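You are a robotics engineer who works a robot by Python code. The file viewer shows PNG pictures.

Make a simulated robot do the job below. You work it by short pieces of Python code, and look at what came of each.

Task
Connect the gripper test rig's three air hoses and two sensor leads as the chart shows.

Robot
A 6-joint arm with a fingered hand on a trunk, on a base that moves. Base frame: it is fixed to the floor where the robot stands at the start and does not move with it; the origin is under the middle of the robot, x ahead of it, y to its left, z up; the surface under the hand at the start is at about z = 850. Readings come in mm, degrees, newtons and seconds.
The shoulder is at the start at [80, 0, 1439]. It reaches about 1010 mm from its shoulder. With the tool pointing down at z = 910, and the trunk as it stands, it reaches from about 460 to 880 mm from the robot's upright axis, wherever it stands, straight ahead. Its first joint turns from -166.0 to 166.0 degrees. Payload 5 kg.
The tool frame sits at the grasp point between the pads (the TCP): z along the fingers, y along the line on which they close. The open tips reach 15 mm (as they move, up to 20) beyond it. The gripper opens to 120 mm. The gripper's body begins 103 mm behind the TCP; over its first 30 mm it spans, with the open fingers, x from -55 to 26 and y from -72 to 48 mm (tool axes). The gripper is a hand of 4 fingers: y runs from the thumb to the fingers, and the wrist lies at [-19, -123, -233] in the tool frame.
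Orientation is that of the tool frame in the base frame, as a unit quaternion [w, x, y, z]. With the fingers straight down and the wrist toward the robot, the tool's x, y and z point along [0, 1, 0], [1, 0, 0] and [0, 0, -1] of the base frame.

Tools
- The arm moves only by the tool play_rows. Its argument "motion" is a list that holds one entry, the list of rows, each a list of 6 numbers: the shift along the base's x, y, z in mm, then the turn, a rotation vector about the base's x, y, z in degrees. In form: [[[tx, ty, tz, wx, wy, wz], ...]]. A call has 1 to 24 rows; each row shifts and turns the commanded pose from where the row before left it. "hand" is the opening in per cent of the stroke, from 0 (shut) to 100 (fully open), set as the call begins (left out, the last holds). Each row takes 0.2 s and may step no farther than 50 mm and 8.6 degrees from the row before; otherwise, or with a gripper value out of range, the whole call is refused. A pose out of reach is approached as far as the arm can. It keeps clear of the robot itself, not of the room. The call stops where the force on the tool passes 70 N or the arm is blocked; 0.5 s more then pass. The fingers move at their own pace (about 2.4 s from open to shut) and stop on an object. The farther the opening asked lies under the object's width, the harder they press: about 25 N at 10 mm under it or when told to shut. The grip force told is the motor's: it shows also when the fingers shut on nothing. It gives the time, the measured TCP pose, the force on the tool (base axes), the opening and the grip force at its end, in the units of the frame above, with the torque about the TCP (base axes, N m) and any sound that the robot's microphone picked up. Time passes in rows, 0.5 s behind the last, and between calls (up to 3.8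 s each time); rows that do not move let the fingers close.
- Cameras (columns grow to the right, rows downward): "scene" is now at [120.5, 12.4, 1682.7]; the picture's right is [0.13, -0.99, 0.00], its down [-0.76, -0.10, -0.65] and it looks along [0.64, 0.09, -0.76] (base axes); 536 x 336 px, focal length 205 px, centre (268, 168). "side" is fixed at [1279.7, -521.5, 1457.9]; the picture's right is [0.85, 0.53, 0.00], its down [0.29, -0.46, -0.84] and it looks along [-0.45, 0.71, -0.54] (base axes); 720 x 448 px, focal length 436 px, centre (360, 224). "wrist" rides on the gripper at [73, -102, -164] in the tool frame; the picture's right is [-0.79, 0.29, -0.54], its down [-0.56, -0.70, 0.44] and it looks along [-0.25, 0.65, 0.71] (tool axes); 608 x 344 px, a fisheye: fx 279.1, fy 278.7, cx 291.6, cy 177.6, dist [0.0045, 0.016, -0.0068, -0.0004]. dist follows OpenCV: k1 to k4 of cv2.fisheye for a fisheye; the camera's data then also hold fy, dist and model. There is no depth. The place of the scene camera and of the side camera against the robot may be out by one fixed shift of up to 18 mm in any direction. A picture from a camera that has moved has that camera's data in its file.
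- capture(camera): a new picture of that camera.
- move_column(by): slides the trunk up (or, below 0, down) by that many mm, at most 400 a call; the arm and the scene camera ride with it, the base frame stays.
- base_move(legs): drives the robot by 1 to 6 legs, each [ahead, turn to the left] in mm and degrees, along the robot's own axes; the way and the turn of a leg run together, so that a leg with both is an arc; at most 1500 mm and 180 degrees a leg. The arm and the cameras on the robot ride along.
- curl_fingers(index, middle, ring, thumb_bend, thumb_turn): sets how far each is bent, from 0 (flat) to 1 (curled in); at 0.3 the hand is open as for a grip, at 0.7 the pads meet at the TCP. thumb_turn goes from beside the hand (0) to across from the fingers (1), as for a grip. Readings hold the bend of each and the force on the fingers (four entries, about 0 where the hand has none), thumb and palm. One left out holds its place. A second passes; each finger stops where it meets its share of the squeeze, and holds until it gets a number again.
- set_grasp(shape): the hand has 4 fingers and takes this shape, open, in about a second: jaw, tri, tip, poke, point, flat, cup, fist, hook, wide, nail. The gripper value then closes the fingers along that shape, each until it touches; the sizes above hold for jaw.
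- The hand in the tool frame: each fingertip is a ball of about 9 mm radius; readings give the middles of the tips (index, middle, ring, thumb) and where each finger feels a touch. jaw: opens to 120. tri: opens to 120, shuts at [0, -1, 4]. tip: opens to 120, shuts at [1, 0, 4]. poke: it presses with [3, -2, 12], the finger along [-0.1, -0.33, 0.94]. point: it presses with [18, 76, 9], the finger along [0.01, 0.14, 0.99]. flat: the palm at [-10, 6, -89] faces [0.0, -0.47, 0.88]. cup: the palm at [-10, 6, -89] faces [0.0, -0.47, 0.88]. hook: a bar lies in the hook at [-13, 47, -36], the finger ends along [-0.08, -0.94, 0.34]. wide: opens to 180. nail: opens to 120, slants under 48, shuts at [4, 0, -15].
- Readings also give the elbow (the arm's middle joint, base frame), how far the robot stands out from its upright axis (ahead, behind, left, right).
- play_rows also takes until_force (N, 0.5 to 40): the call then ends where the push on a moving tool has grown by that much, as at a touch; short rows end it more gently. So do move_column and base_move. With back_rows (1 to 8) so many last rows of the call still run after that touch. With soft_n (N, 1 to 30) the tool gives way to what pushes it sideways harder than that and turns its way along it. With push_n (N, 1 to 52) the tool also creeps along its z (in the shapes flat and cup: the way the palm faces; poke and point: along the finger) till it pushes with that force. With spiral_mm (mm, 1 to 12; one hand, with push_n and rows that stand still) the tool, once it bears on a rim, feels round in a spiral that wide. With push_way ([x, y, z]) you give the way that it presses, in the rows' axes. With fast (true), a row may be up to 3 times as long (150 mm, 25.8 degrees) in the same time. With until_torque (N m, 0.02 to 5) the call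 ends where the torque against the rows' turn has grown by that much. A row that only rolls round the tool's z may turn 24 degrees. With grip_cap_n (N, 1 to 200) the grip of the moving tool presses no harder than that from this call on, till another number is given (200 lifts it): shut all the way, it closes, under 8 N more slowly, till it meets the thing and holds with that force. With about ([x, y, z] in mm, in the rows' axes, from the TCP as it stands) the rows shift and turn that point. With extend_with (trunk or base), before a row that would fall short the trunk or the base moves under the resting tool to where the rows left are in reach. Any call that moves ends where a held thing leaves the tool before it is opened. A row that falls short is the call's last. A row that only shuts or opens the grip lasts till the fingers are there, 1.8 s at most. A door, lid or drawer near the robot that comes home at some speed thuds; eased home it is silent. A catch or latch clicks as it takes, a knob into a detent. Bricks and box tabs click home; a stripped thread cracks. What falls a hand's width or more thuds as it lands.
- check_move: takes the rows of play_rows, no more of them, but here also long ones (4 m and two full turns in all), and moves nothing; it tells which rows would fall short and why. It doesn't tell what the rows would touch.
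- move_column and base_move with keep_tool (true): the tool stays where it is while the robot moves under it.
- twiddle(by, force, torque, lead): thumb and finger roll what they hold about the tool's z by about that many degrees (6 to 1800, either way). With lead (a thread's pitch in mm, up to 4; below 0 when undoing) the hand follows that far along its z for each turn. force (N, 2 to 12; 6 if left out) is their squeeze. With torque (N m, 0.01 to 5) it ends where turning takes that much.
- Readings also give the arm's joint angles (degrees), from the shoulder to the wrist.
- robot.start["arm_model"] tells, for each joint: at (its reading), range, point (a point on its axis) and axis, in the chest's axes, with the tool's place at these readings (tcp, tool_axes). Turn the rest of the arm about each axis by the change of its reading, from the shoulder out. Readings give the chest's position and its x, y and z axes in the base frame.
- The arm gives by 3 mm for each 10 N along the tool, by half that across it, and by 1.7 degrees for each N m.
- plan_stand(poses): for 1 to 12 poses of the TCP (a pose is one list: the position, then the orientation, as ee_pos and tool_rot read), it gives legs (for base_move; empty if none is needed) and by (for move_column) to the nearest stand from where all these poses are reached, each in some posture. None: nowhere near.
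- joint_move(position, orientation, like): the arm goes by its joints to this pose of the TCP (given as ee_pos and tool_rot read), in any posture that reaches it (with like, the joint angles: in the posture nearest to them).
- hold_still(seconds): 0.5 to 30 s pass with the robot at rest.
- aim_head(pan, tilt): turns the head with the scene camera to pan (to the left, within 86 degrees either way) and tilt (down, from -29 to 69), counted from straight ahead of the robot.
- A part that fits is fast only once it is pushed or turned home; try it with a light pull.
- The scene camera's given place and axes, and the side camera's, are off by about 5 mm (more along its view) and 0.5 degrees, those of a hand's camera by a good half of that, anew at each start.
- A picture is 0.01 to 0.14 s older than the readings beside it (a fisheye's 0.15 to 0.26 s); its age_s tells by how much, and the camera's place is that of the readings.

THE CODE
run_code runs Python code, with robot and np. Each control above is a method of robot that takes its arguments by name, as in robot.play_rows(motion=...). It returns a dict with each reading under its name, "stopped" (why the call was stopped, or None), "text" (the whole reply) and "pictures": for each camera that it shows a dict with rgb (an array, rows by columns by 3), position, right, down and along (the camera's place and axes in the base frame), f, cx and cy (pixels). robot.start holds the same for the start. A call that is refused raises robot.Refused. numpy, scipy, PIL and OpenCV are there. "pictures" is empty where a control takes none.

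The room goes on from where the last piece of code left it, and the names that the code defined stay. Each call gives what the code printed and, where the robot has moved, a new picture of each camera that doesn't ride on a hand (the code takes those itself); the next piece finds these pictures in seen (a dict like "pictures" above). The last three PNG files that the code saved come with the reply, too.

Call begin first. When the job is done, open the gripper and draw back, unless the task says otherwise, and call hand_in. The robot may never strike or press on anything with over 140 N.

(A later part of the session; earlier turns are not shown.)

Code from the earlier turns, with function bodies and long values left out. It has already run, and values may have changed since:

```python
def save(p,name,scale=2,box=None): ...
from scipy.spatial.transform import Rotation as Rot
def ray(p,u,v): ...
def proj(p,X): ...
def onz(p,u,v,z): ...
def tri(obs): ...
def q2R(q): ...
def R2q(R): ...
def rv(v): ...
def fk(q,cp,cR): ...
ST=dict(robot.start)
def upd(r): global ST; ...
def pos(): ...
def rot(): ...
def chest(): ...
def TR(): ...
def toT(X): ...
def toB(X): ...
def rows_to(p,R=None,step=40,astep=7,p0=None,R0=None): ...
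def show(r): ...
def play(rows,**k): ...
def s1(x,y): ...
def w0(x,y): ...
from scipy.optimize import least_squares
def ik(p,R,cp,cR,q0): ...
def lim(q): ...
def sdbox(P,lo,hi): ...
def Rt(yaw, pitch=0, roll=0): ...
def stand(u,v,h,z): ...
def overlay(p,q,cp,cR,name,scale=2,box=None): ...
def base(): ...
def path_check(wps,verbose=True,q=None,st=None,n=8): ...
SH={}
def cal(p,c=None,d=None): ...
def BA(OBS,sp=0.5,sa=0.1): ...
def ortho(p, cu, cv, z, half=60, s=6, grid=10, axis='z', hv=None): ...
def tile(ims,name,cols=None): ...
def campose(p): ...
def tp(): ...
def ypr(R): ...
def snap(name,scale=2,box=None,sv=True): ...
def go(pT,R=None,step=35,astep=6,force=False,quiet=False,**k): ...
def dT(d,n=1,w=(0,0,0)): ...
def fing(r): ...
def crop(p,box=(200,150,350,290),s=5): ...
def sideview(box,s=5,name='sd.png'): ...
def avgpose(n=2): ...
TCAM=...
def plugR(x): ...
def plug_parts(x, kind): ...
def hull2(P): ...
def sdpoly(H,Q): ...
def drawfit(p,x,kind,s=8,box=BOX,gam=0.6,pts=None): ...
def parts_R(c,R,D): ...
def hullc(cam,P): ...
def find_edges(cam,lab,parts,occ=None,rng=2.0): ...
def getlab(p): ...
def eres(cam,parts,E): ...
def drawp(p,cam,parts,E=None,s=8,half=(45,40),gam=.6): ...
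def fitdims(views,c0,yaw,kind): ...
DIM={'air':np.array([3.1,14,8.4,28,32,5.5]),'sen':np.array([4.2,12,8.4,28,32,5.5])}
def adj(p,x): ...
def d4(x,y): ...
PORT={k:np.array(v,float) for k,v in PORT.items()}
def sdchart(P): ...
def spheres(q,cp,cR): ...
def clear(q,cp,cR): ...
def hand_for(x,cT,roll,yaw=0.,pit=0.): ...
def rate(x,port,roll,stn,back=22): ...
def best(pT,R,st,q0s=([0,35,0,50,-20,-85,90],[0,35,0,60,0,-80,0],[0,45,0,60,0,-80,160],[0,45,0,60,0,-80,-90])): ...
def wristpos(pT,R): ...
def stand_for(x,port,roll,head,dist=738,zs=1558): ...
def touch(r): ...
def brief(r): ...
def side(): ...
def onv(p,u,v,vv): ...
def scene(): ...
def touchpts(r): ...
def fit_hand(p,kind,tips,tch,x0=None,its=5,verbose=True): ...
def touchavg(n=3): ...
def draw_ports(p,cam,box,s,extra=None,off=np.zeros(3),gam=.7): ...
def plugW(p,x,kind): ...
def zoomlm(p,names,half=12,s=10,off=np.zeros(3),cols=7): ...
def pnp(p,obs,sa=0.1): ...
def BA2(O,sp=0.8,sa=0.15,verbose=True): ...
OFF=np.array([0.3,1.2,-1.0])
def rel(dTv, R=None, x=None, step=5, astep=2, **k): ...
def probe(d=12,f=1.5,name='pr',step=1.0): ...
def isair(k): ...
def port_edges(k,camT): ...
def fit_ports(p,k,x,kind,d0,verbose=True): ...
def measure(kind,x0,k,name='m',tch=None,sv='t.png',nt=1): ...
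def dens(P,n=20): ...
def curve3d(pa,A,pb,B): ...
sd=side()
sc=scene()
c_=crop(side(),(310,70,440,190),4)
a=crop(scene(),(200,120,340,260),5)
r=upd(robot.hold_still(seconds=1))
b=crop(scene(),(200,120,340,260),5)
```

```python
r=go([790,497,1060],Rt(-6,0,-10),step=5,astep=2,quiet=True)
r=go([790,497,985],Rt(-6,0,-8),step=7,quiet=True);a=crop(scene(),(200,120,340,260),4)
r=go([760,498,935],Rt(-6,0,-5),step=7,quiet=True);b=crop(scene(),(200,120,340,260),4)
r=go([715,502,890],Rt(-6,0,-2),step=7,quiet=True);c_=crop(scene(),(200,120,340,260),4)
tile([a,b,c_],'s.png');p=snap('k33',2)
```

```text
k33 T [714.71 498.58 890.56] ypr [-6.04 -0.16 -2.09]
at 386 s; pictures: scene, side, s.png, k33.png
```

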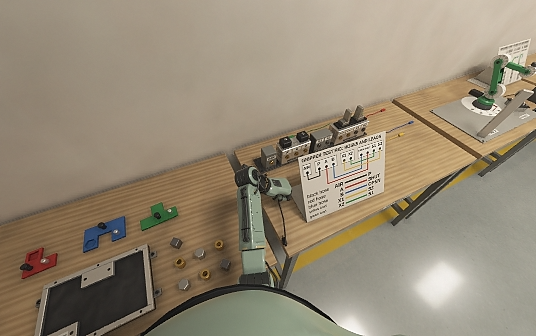

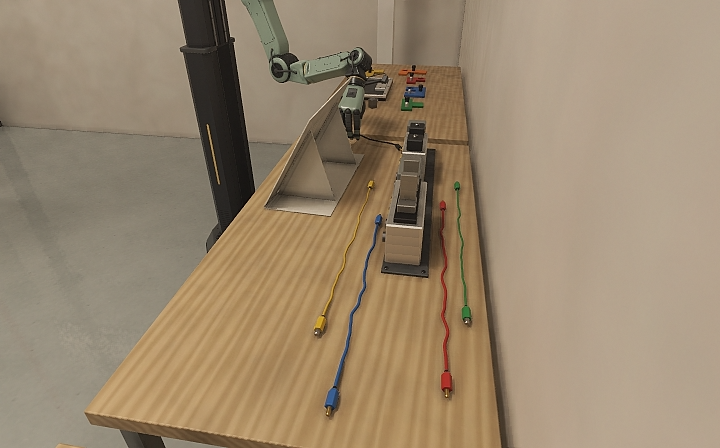

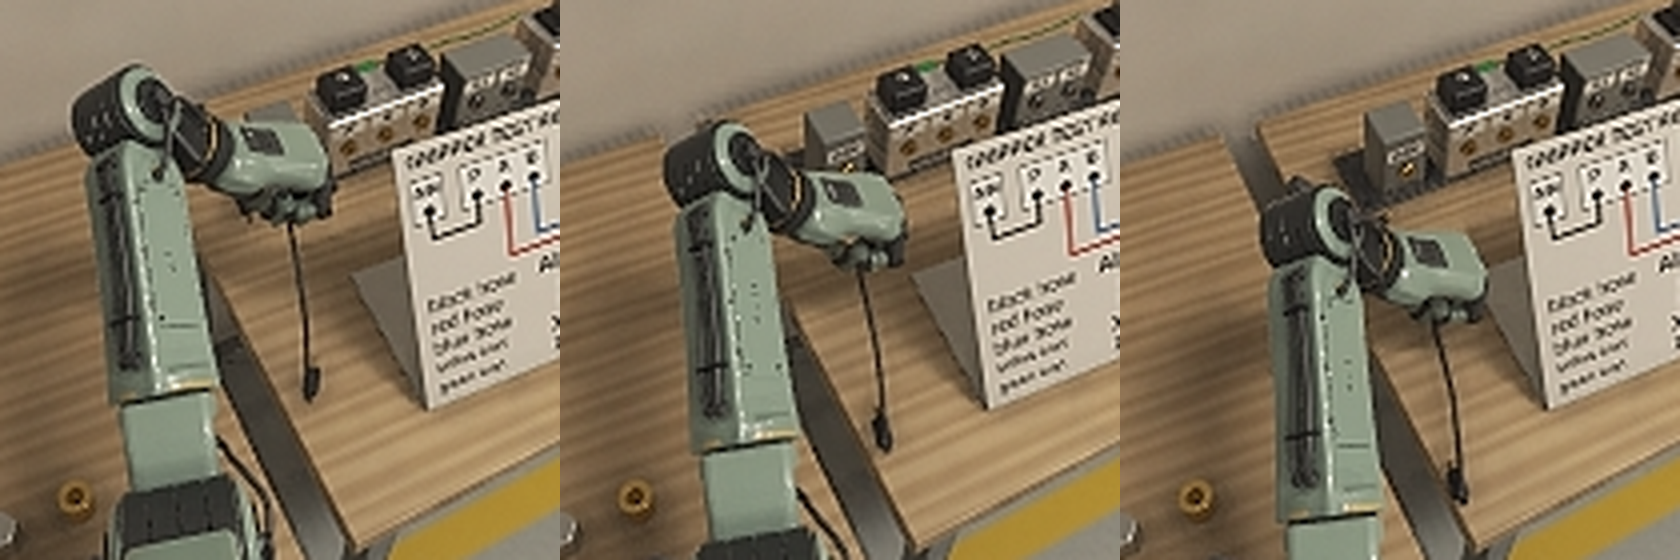

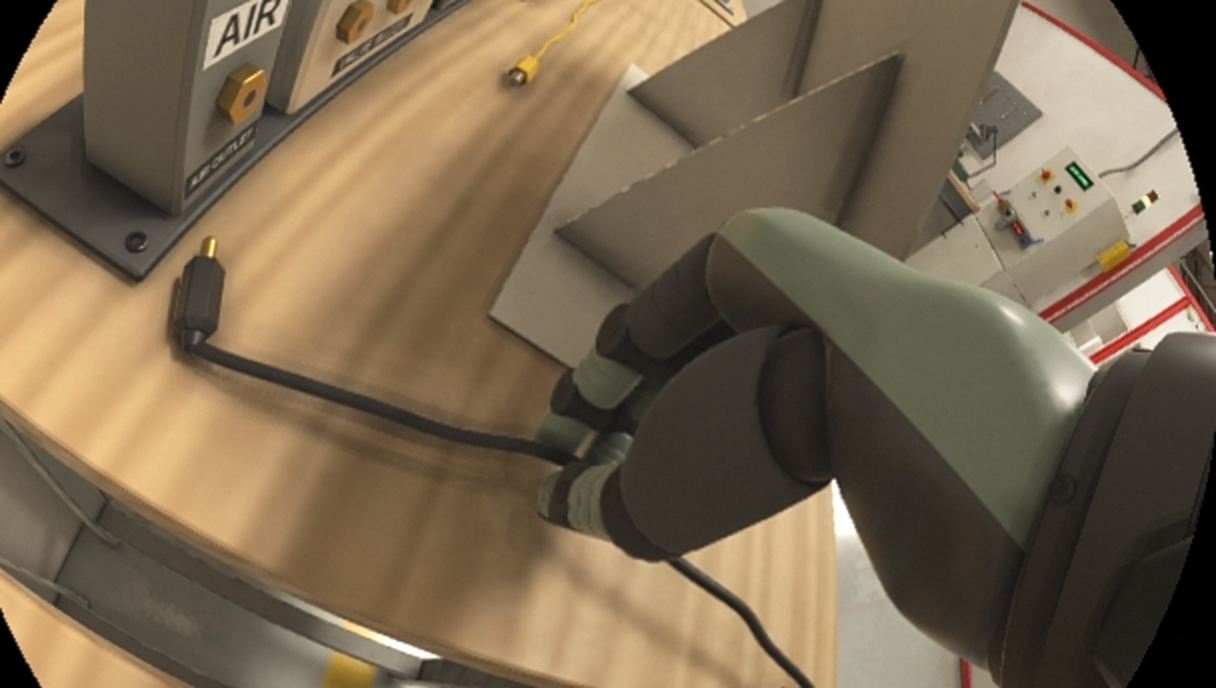

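```python
r=go([668,505,875],Rt(2,0,0),step=6,astep=2);p=snap('k34',2)
save(scene(),'s.png',6,(200,140,340,280))
```

```text
stop: None | T [667.93 504.82 876.1 ] F [ 1.17 -0.05 -0.7 ] tq [ 0.   -0.02 -0.02] w 0.5 0.2 q [21.7, 5.8, 0.0, 102.2, -33.1, -90.6, 60.0] t 388.2
   > joints allow a turn about the tool's z of: [40.0, -160.0]
k34 T [667.73 507.79 876.89] ypr [ 2.13 -0.    0.1 ]
at 389 s; pictures: scene, side, k34.png, s.png
```

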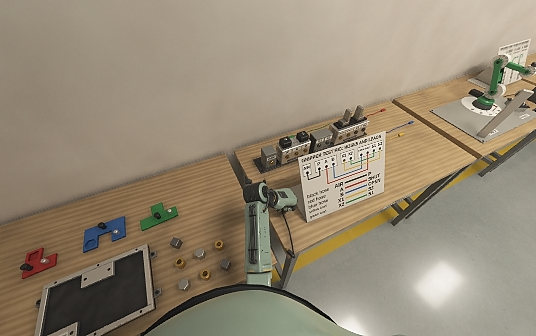

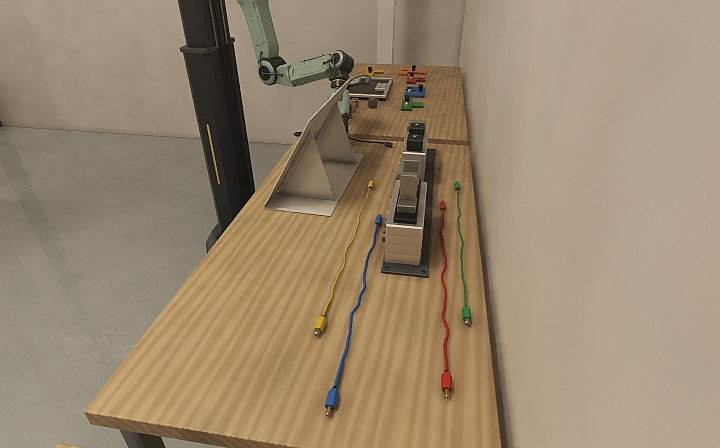

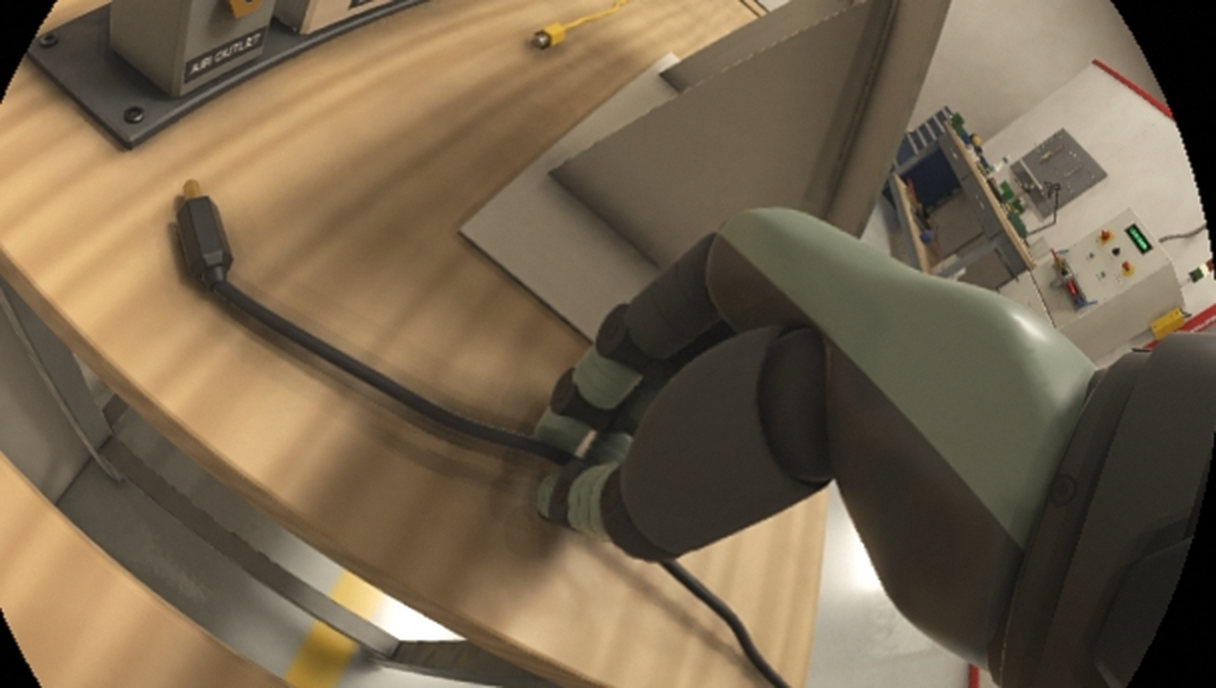

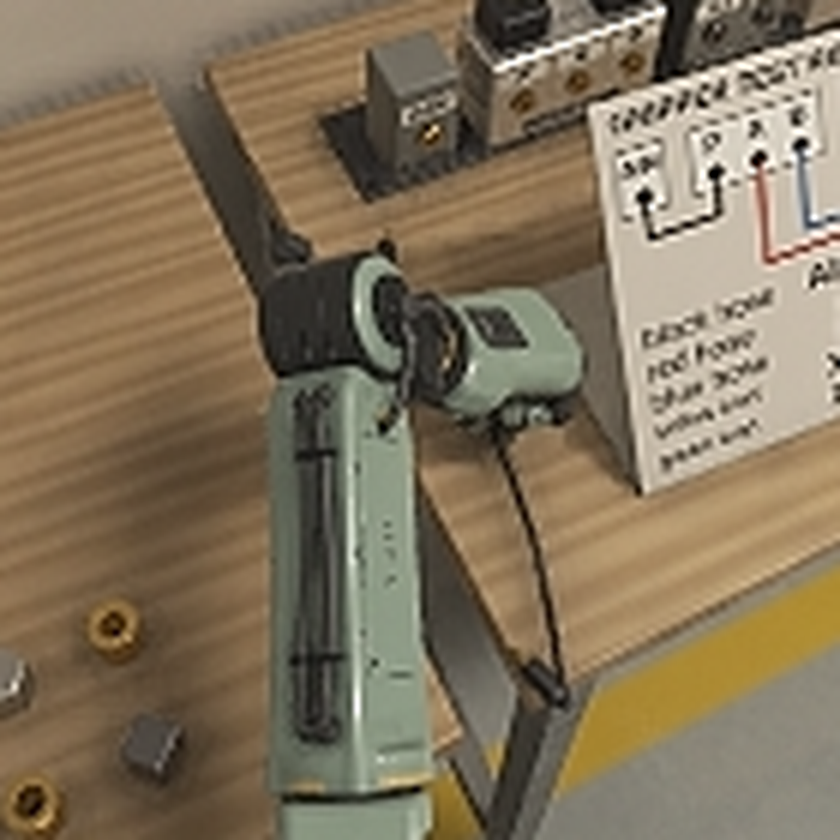

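```python
r=play([[0]*6]*4,hand=14,grip_cap_n=200)
r=go([690,515,940],Rt(0),step=10,quiet=True)
r=upd(robot.set_grasp(shape='nail'))
r=go([810,505,915],Rt(-15),step=15,hand=24);p=snap('k35',2)
ortho(p,830,510,857.5,50,8,hv=60).save('t.png')
save(scene(),'s.png',6,(200,140,340,280))
```

```text
stop: None | T [810.78 503.45 915.5 ] F [-0.59  0.14 -0.4 ] tq [-0.01  0.02  0.01] w 29.8 0.1 q [15.0, 31.2, 0.0, 71.0, -37.5, -99.5, 82.3] t 395.3
   > joints allow a turn about the tool's z of: [50.0, -190.0]
k35 T [809.98 506.04 915.47] ypr [-15.08  -0.04   0.14]
at 396 s; pictures: scene, side, k35.png, t.png, s.png
```

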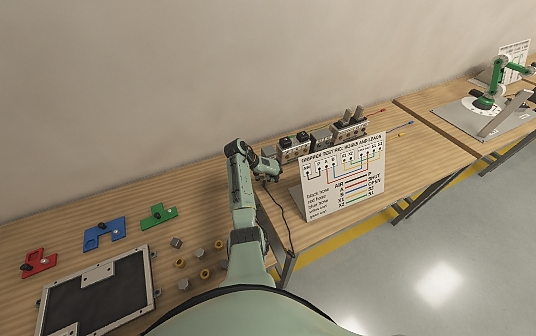

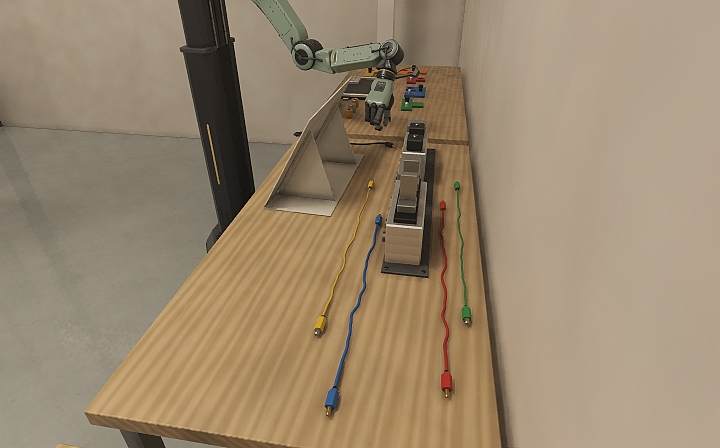

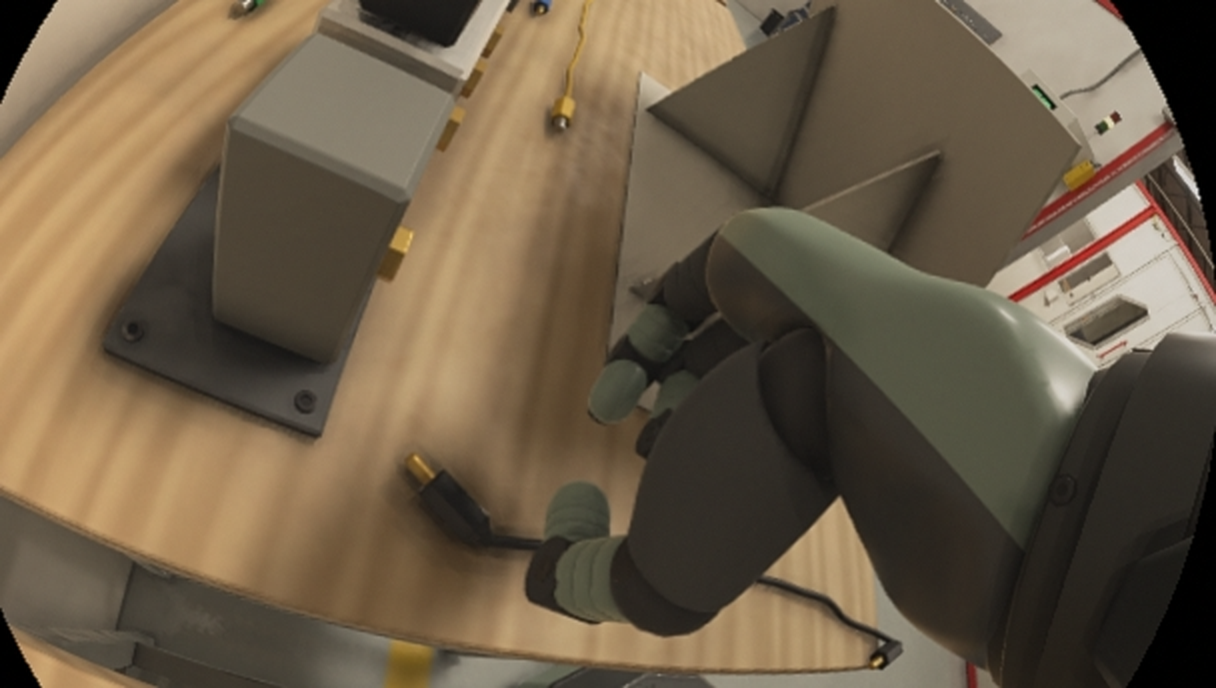

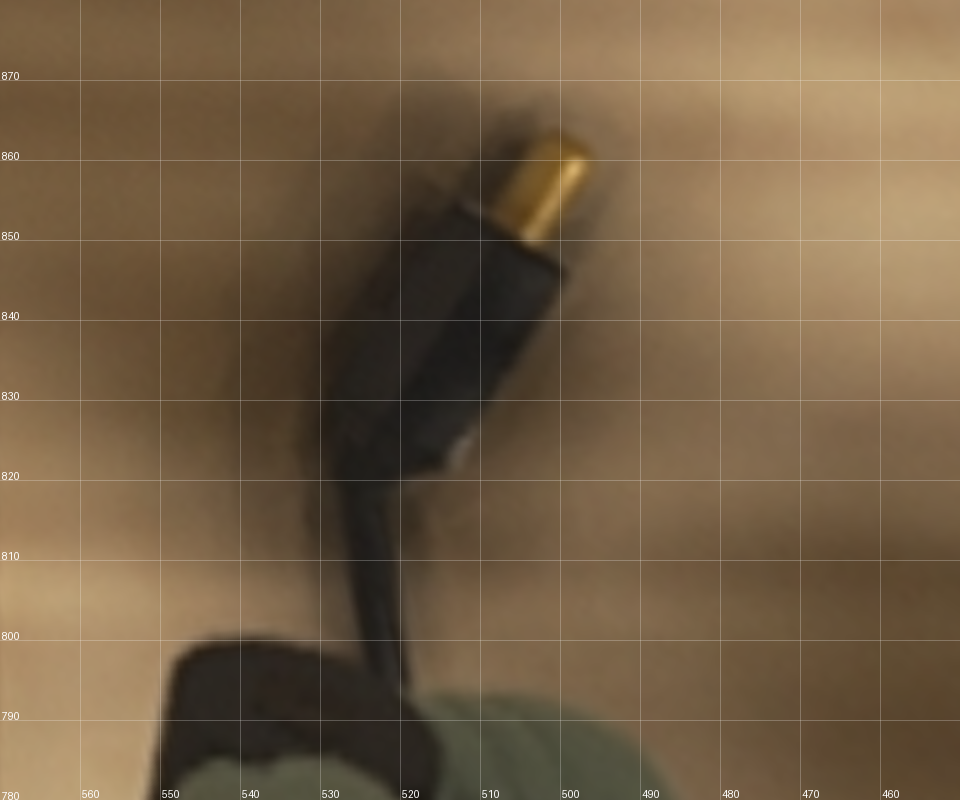

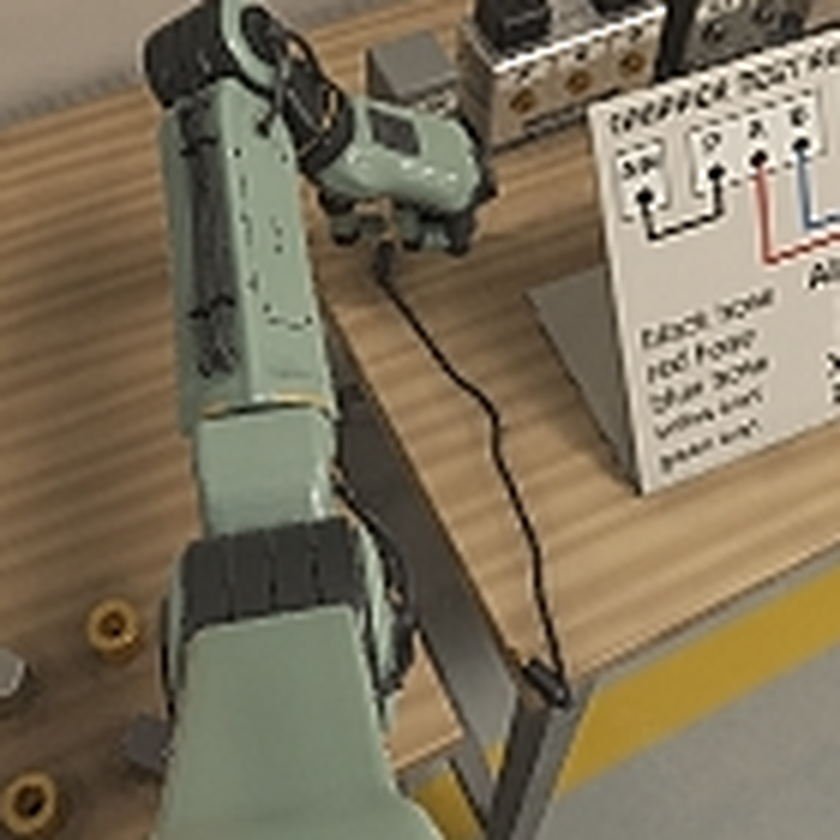

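```python
ZP=857.7
def fit_table(p,kind,face,yaw,z=ZP):
    cam=cal(p);lab=getlab(p);x=np.array([face[0],face[1],yaw],float)
    tips=np.array(ST['fingertips'])
    def occ(Q):
        o=Q[:,0]>313+(268-Q[:,1])*0.30
        for f,e in ((tips[0],[4,35,-35]),(tips[3],[0,-25,-15])):
            a=proj(TCAM,f);e=proj(TCAM,f+e)-a;t=np.clip((Q-a)@e/(e@e),0,1);o|=np.linalg.norm(Q-a-t[:,None]*e,axis=1)<19
        return o
    P=lambda x:parts_R(toB([x[0],x[1],z]),TR()@rv([0,0,x[2]]),DIM[kind])
    for rng in (3,2,1.5,1.2):
        E=find_edges(cam,lab,P(x),occ,rng);E['tip']=(E['tip'][0],E['tip'][1]*.3)
        x0=x.copy();x=least_squares(lambda x:np.r_[eres(cam,P(x),E)/.3,(x-x0)/[3,3,5]],x,loss='soft_l1',max_nfev=10).x
    d=toT(pos()-p['tp'])/2;print('table fit',x,'ee-cam',2*d)
    return x+[d[0],d[1],0],drawp(p,cam,P(x),E,s=7)
def settle(pT,R,tol=0.8):
    for i in range(2):
        p0,R0=tp();e=np.array(pT)-toT((p0+pos())/2)
        w=np.degrees(Rot.from_matrix(R@R0.T).as_rotvec())
        if np.linalg.norm(e)<tol*1.5 and np.linalg.norm(w)<.7: break
        play([list(np.r_[toB(e),w]/2)]*2+[[0]*6])
def pick(f,back=16,cap=6,lift=30):
    a=np.array([np.cos(np.radians(f[2])),np.sin(np.radians(f[2]))]);n=np.array([-a[1],a[0]])
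    t=f[:2]-a*(back+3.6)-n*1.0;R=Rt(f[2])
    go([*t,880],R,step=15,quiet=True,hand=24);go([*t,856],R,step=10,quiet=True);settle([*t,856],R)
    r=play(dT([0,0,-16],10),until_force=3);show(r)
    p0=snap('pk0',sv=False)
    r=play([[0]*6]*8,hand=0,grip_cap_n=cap,push_n=3);brief(r)
    p1=snap('pk1',sv=False)
    r=play(dT([0,0,6],2)+dT([0,0,lift-6],int(np.ceil((lift-6)/8))));brief(r)
    p2=snap('pk2',sv=False)
    return [crop(p,(230,170,340,280),4) for p in (p0,p1,p2)]
f,i0=fit_table(p,'air',(850.3,506),-32)
ims=pick(f)
tile([i0.resize((440,440))]+ims,'t.png')
```

```text
table fit [850.32 506.07 -32.58] ee-cam [ 0.93 -3.08  0.23]
stop: stopped in row 10: the force on the tool changed by as much as was asked; the commanded pose now lies on the row's line, as far along as the tool got | T [833.61 512.83 844.2 ] F [ 0.5 -0.1  1.8] tq [-0.02  0.02 -0.03] w 28.7 0.0 q [13.6, 46.5, 0.0, 30.7, -34.8, -90.6, 111.9] t 401.1
   > touch: [[7.8, 17.3, -6.2], -, -, -]
   > joints allow a turn about the tool's z of: [0.0, -180.0]
   > stopped in row 10: the force on the tool changed by as much as was asked; the commanded pose now lies on the row's line, as far along as the tool got
pk0 T [834.71 514.38 845.07] ypr [-32.51   0.38  -0.06]
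404.8 w 11.6 6.2 I [5.2, 13.5, -15.7] T [2.7, -17.8, -17.4] ['touch: [[4.8, 6.7, -12.8], -, -, [3.0, -10.7, -13.6]]'] 6.6 5.9 None
pk1 T [834.62 514.56 844.66] ypr [-32.51   0.34   0.03]
406.7 w 11.0 6.1 I [5.2, 13.5, -15.7] T [2.7, -18.1, -16.3] ['touch: [[4.0, 7.4, -12.4], -, -, [3.1, -10.8, -12.3]]'] 4.9 4.4 None
pk2 T [834.76 513.42 872.29] ypr [-32.48   0.4    0.  ]
at 407 s; pictures: scene, side, t.png
```

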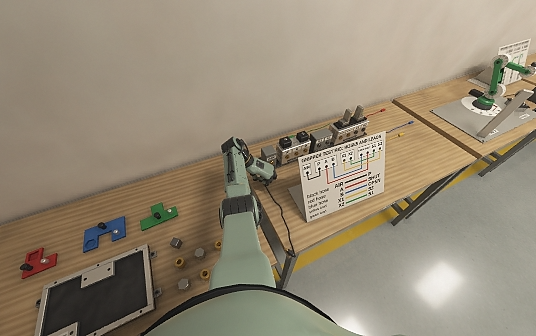

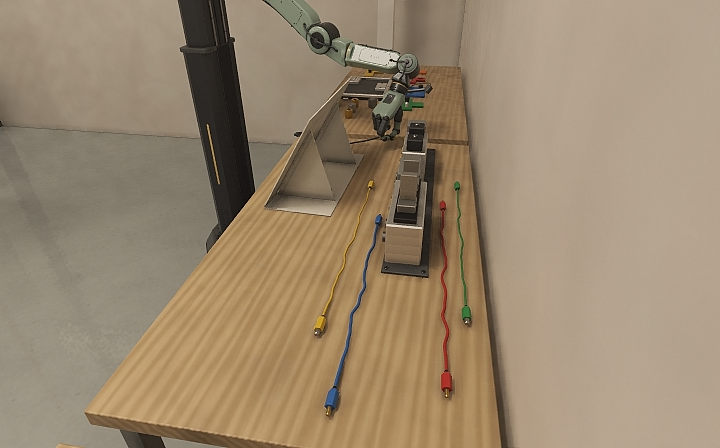

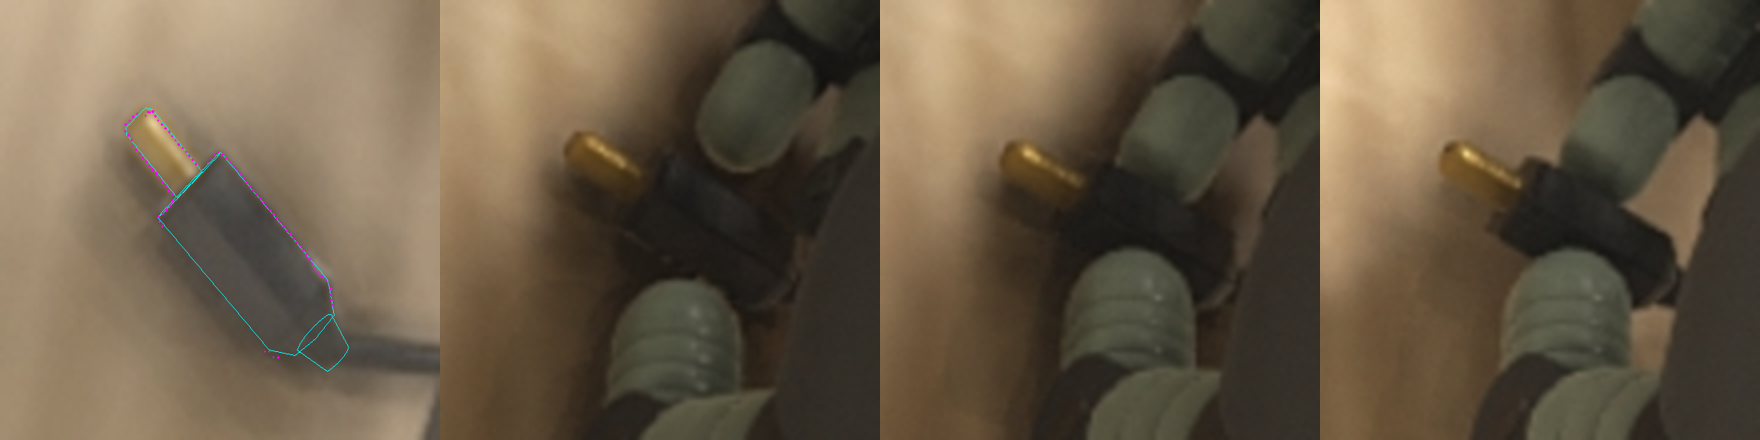

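```python
r=go([832,470,897],Rt(-10,0,-4),step=10,astep=4,quiet=True);brief(r)
r=upd(robot.move_column(by=-70,keep_tool=True));brief(r)
X0=np.array([20,-3.5,-13.5,-4,3,0])
pT,R=hand_for(X0,PORT['P']-OFF-[30,0,0],-8)
r=go(pT,R,step=10,astep=4,quiet=True);brief(r)
x,c,a,tip=measure('air',X0,'P','k36');brief(ST)
```

```text
408.7 w 11.0 5.6 I [5.2, 13.5, -15.7] T [2.7, -18.1, -16.3] ['touch: [[4.4, 6.6, -13.1], -, -, [2.9, -10.7, -12.7]]'] 4.9 4.3 None
410.5 w 11.0 5.9 I [5.2, 13.5, -15.7] T [2.7, -18.1, -16.3] ['touch: [[3.2, 7.0, -13.1], -, -, [2.8, -10.7, -11.9]]'] 4.8 4.2 None
413.5 w 10.9 6.0 I [5.8, 13.1, -15.8] T [4.4, -17.8, -15.7] ['touch: [[4.3, 7.8, -13.4], -, -, [4.0, -10.6, -11.7]]'] 4.5 4.2 None
k36 T [845.46 349.15 898.81] ypr [-4.15  2.2  -7.97]
  fit 71.7 [ 20.03  -2.97 -12.96   0.05   0.49   2.26]
  fit 71.3 [ 19.93  -2.79 -12.68   0.22   0.27   2.9 ]
  fit 70.5 [ 19.98  -2.82 -12.74   0.31   0.19   2.76]
  tip [ 34.03  -2.96 -13.08] touch mid [  4.2   -1.72 -12.22]
  port reg d [-0.53  1.67 -1.62] prior [-0.08  0.53 -1.16] n 4
axis yaw,pitch-up [-4.44 -1.69] TIP-PORT [-17.32  -0.23  -0.49]
414.6 w 11.1 5.7 I [5.8, 13.1, -15.8] T [3.0, -18.2, -16.3] ['touch: [[5.3, 7.1, -12.5], -, -, [3.4, -10.4, -11.7]]'] 4.5 4.1 None
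at 415 s; pictures: scene, side, t.png
```

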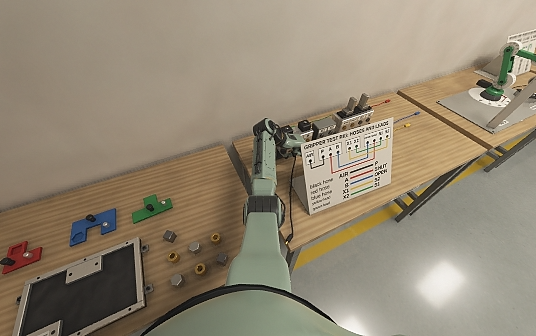

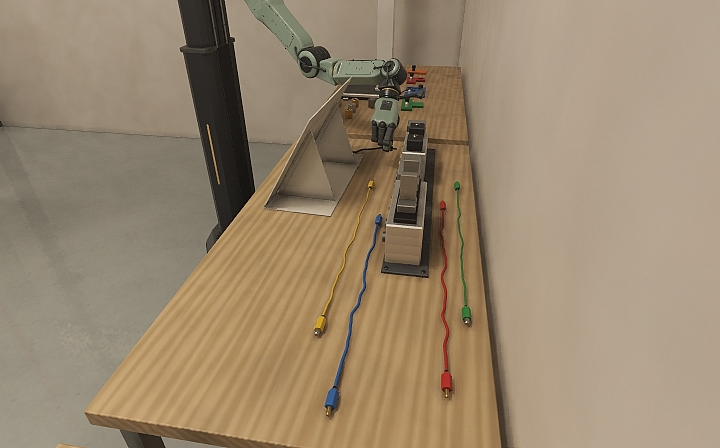

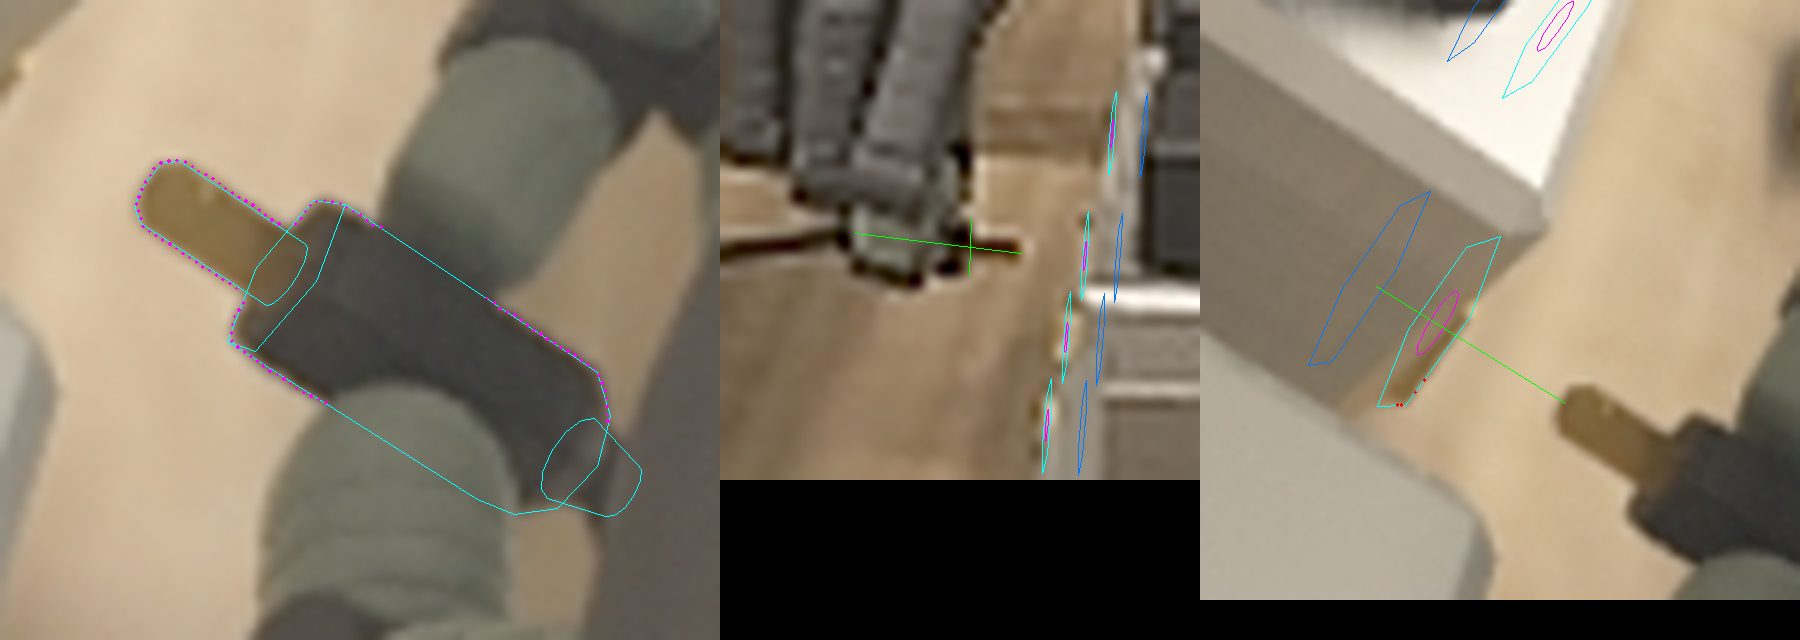

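```python
R=hand_for(x,c,-8,pit=-1.5)[1]
r=rel(PORT['P']-[31,0,0.4]-c,R,x);brief(r)
x,c,a,tip=measure('air',x,'P','k37');brief(ST)
```

```text
415.5 w 11.1 6.0 I [5.8, 13.1, -15.8] T [3.0, -18.2, -16.3] ['touch: [[5.2, 6.7, -12.9], -, -, [3.6, -10.6, -12.6]]'] 4.6 4.2 None
k37 T [845.87 345.78 896.41] ypr [ 0.3  -0.69 -8.36]
  fit 71.4 [ 20.07  -3.3  -13.56  -1.69   1.48  -9.51]
  fit 71.2 [ 20.03  -3.07 -13.04  -0.31   0.75   3.08]
  fit 70.9 [ 20.03  -3.14 -13.13  -0.45   0.95   3.23]
  tip [ 34.06  -3.71 -13.92] touch mid [  4.62  -2.33 -12.5 ]
  port reg d [ 0.52  0.79 -0.6 ] prior [ 1.26  0.99 -0.56] n 56
axis yaw,pitch-up [2.29 1.9 ] TIP-PORT [-16.74  -0.61   0.53]
416.6 w 11.1 6.5 I [5.8, 13.1, -15.8] T [3.0, -18.2, -16.3] ['touch: [[4.8, 6.4, -13.6], -, -, [4.1, -10.9, -11.8]]'] 4.6 4.2 None
at 417 s; pictures: scene, side, t.png
```

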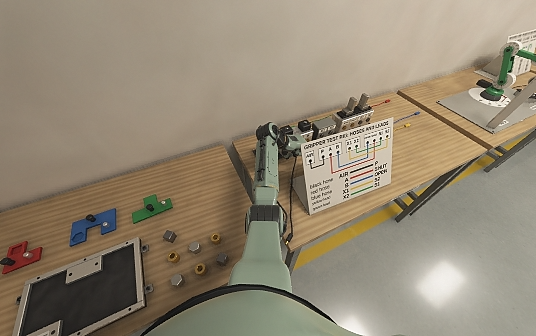

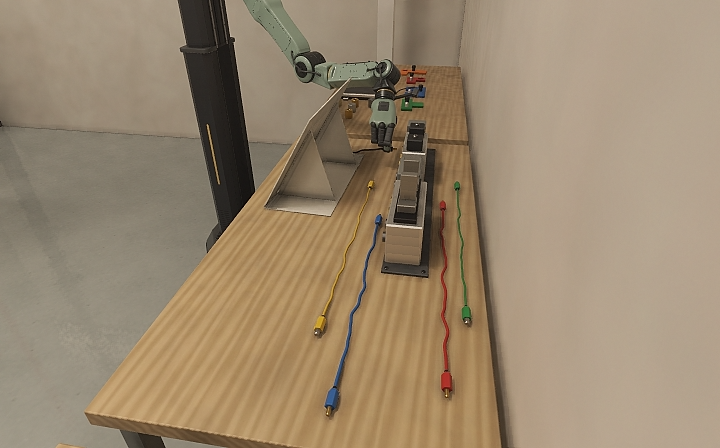

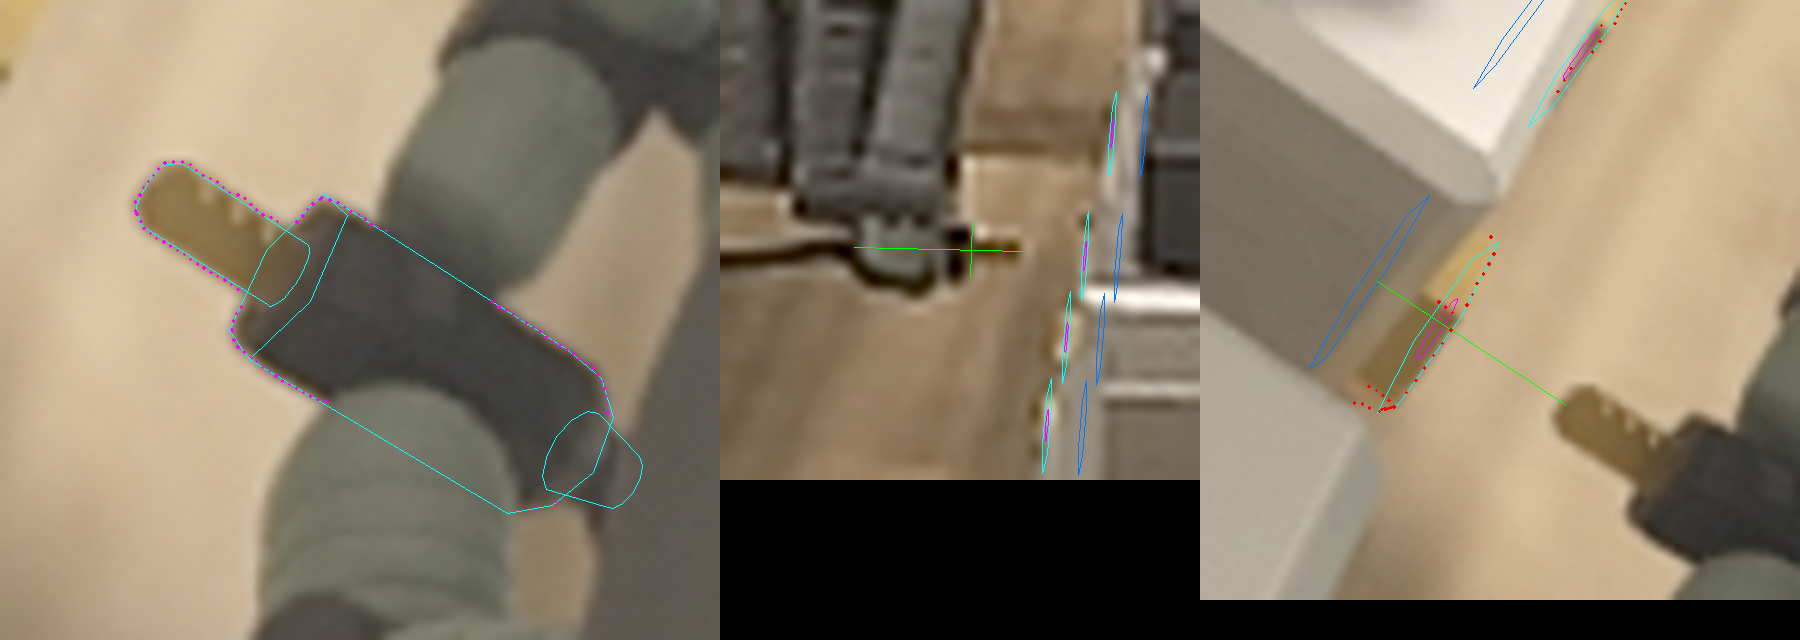

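```python
def probe(d=12,f=3,name='pr',step=1.0):
    pa=snap(name+'a',sv=False);u0=toT(pos()+pa['tp'])[0]/2
    r=play(dT([d,0,0],int(round(d/step))),until_force=f);show(r)
    pb=snap(name+'b',sv=False);print('advance',toT(pos()+pb['tp'])[0]/2-u0)
    sd=side();uv=proj(sd,pb['tp']).round().astype(int)
    tile([crop(pa,(220,170,320,270),6),crop(pb,(220,170,320,270),6),crop(sd,(uv[0]-20,uv[1]-30,uv[0]+30,uv[1]+20),12)],'t.png')
    return r
r=play(dT([13,0.8,-0.3],5)+[[0]*6]);brief(r)
r=probe(13,3)
```

```text
418.3 w 11.1 5.5 I [5.8, 13.1, -15.8] T [3.0, -18.2, -16.3] ['touch: [[5.1, 6.8, -12.9], -, -, [4.1, -10.3, -11.7]]'] 4.7 4.3 None
pra T [858.56 345.9  897.31] ypr [ 0.33 -0.74 -8.43]
stop: stopped in row 11: the force on the tool changed by as much as was asked; the commanded pose now lies on the row's line, as far along as the tool got | T [867.42 346.75 897.1 ] F [-1.58  1.41  0.5 ] tq [-0.   -0.01  0.03] w 10.7 6.5 q [25.3, 43.3, 0.0, 54.2, -40.6, -76.7, 66.2] t 421.5
   > touch: [[3.3, 6.3, -11.0], -, -, [1.5, -9.8, -10.8]]
   > joints allow a turn about the tool's z of: [20.0, -120.0]
   > stopped in row 11: the force on the tool changed by as much as was asked; the commanded pose now lies on the row's line, as far along as the tool got
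prb T [867.7  346.21 897.2 ] ypr [ 0.4  -0.72 -8.42]
advance 9.293317209285533
at 422 s; pictures: scene, side, t.png
```

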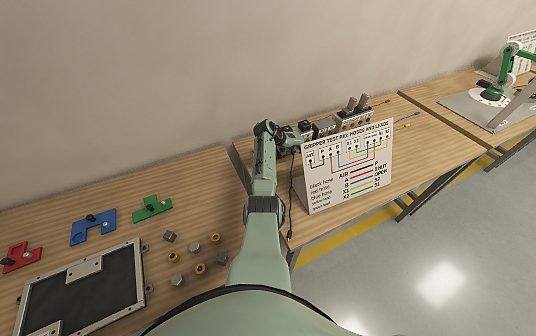

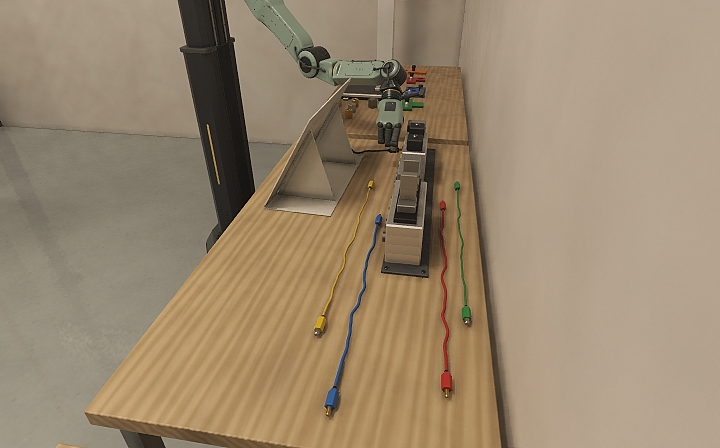

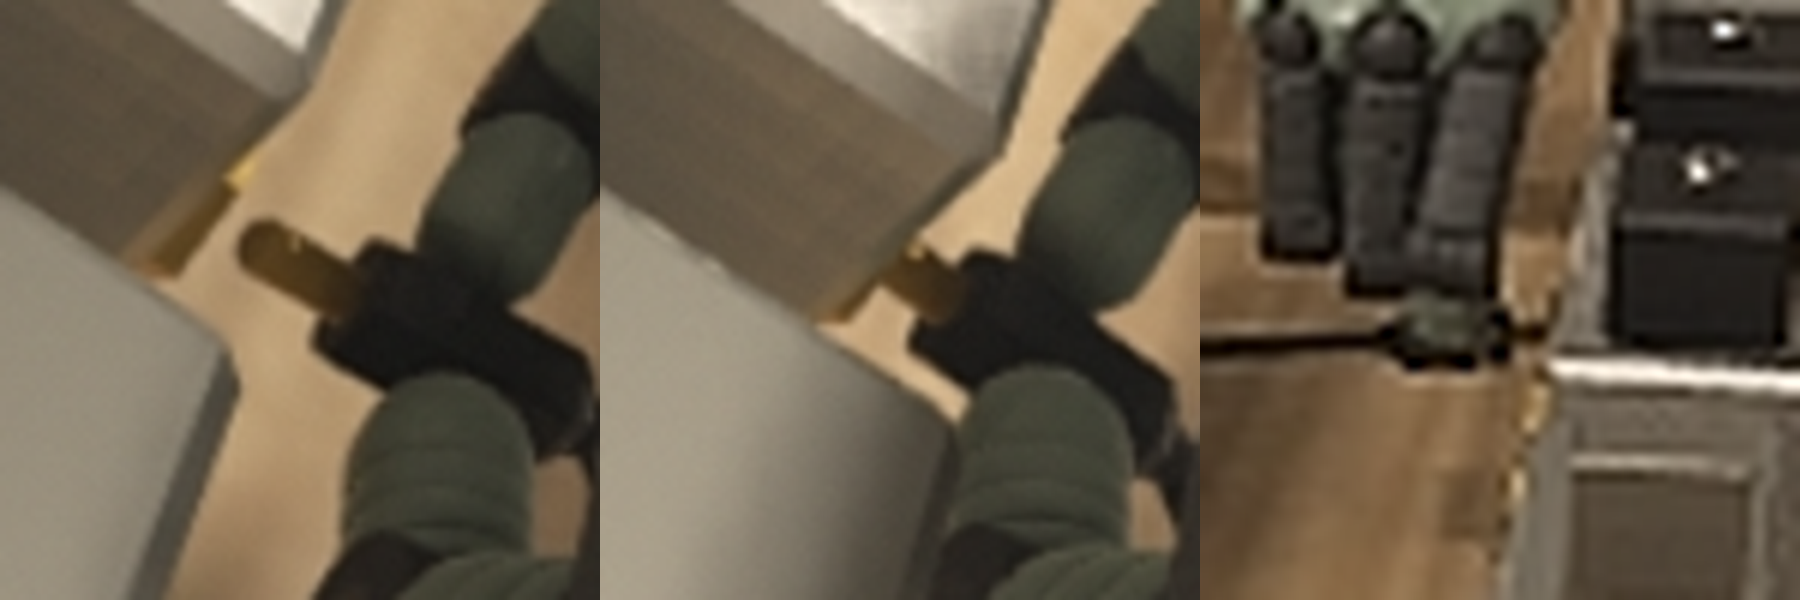

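```python
x2,c,a,tip=measure('air',x,'P','k38');brief(ST);print('pinch - port',c-a*16-PORT['P'])
r=upd(robot.hold_still(seconds=2));print(toT(r['ft_force']))
```

```text
k38 T [867.72 346.08 897.22] ypr [ 0.39 -0.72 -8.42]
  fit 57.6 [ 17.99  -2.99 -11.61  -1.96   7.97   3.  ]
  fit 54.6 [ 17.88   0.14  -7.3    7.14  -5.28 -14.46]
  fit 53.7 [ 17.84   0.29  -7.03   7.3   -5.72 -14.25]
  tip [ 31.85  -3.46 -13.55] touch mid [  1.52  -1.7  -10.12]
  few port edges
  port reg d [ 0.13  1.49 -1.06] prior [ 0.13  1.49 -1.06] n 2
axis yaw,pitch-up [3.61 8.31] TIP-PORT [2.49 0.14 0.54]
423.0 w 10.6 5.9 I [5.8, 13.1, -15.8] T [3.2, -17.6, -16.7] ['touch: [[2.0, 6.7, -10.2], -, -, [0.3, -10.1, -10.1]]'] 4.9 5.1 None
pinch - port [-27.13  -1.73  -3.8 ]
[-0.69  0.94 -0.7 ]
at 425 s; pictures: scene, side, t.png
```

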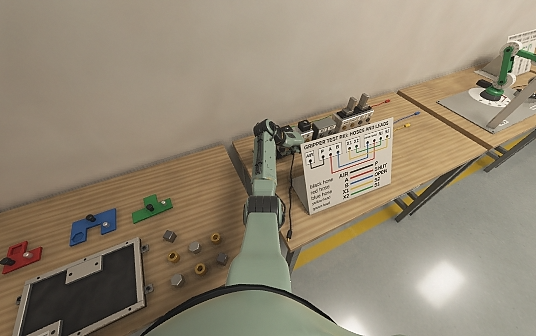

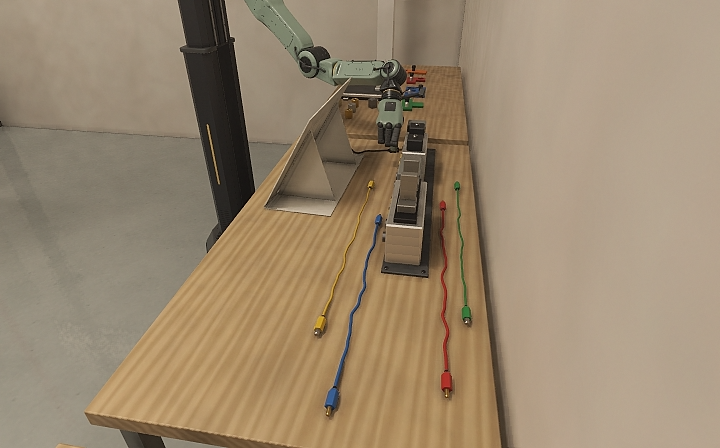

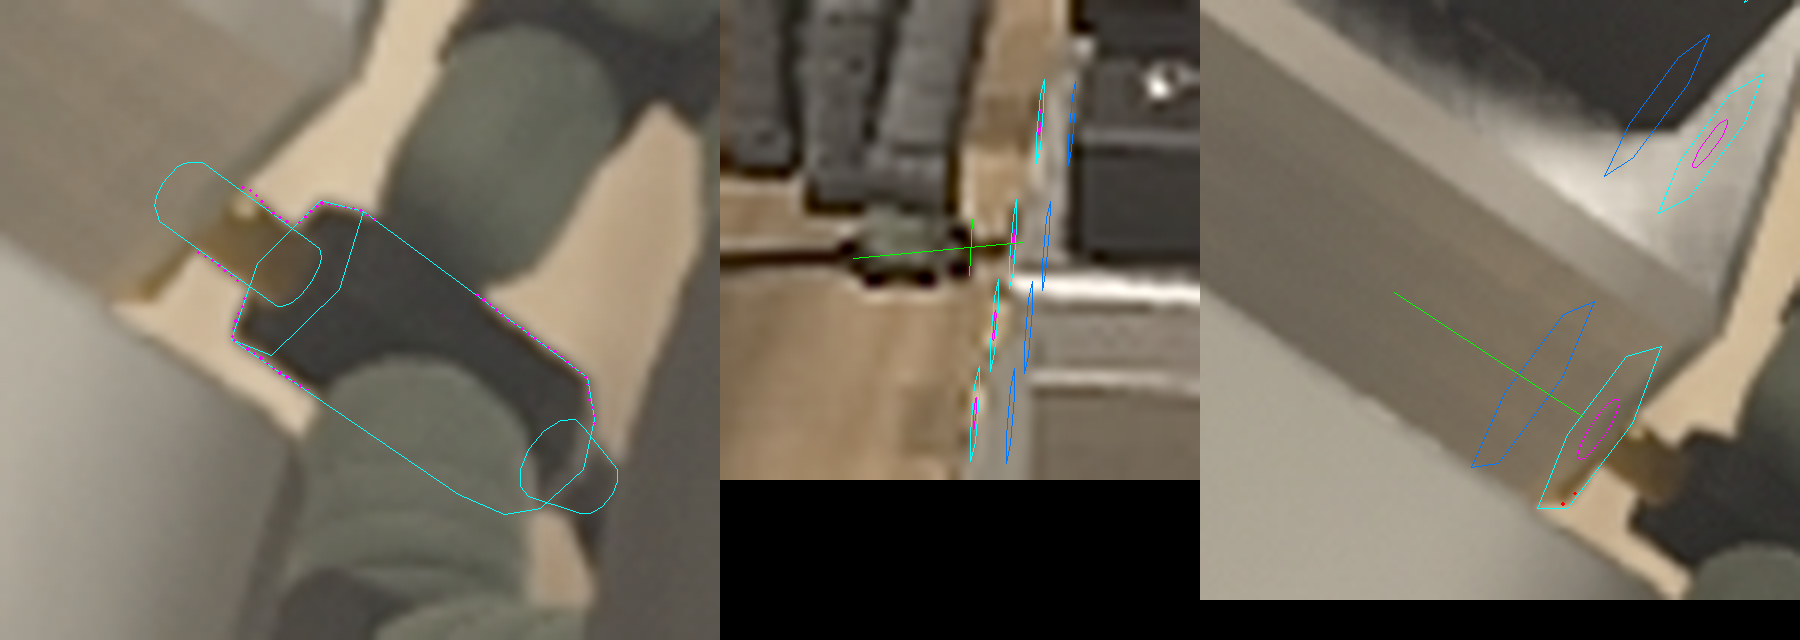

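```python
r=play(dT([0.5,1.2,4.2],4)+[[0]*6],grip_cap_n=9);brief(r)
x2,c,a,tip=measure('air',[18,-3,-10,0,0,0],'P','k39');print('pinch - port',c-a*16-PORT['P'],toT(ST['ft_force']))
```

```text
426.1 w 9.2 8.6 I [4.7, 11.8, -15.2] T [2.6, -17.1, -16.2] ['touch: [[2.8, 6.2, -10.2], -, -, [0.0, -11.2, -8.9]]'] 7.7 7.0 None
k39 T [867.07 349.6  900.39] ypr [ 0.23 -0.72 -8.36]
  fit 62.2 [18.42 -2.56 -9.35  1.3   0.33  2.42]
  fit 62.2 [18.39 -2.52 -9.28  1.31  0.31  2.46]
  fit 58.9 [ 18.55  -4.08 -11.82  -3.9    6.27  -7.41]
  tip [32.42 -2.25 -9.43] touch mid [ 1.43 -2.23 -9.55]
  few port edges
  port reg d [ 0.62 -0.01 -0.54] prior [ 0.62 -0.01 -0.54] n 3
axis yaw,pitch-up [-0.9   1.23] TIP-PORT [2.97 0.25 0.33]
pinch - port [-27.02   0.73  -0.31] [-1.28 -0.23  0.  ]
at 427 s; pictures: scene, side, t.png
```

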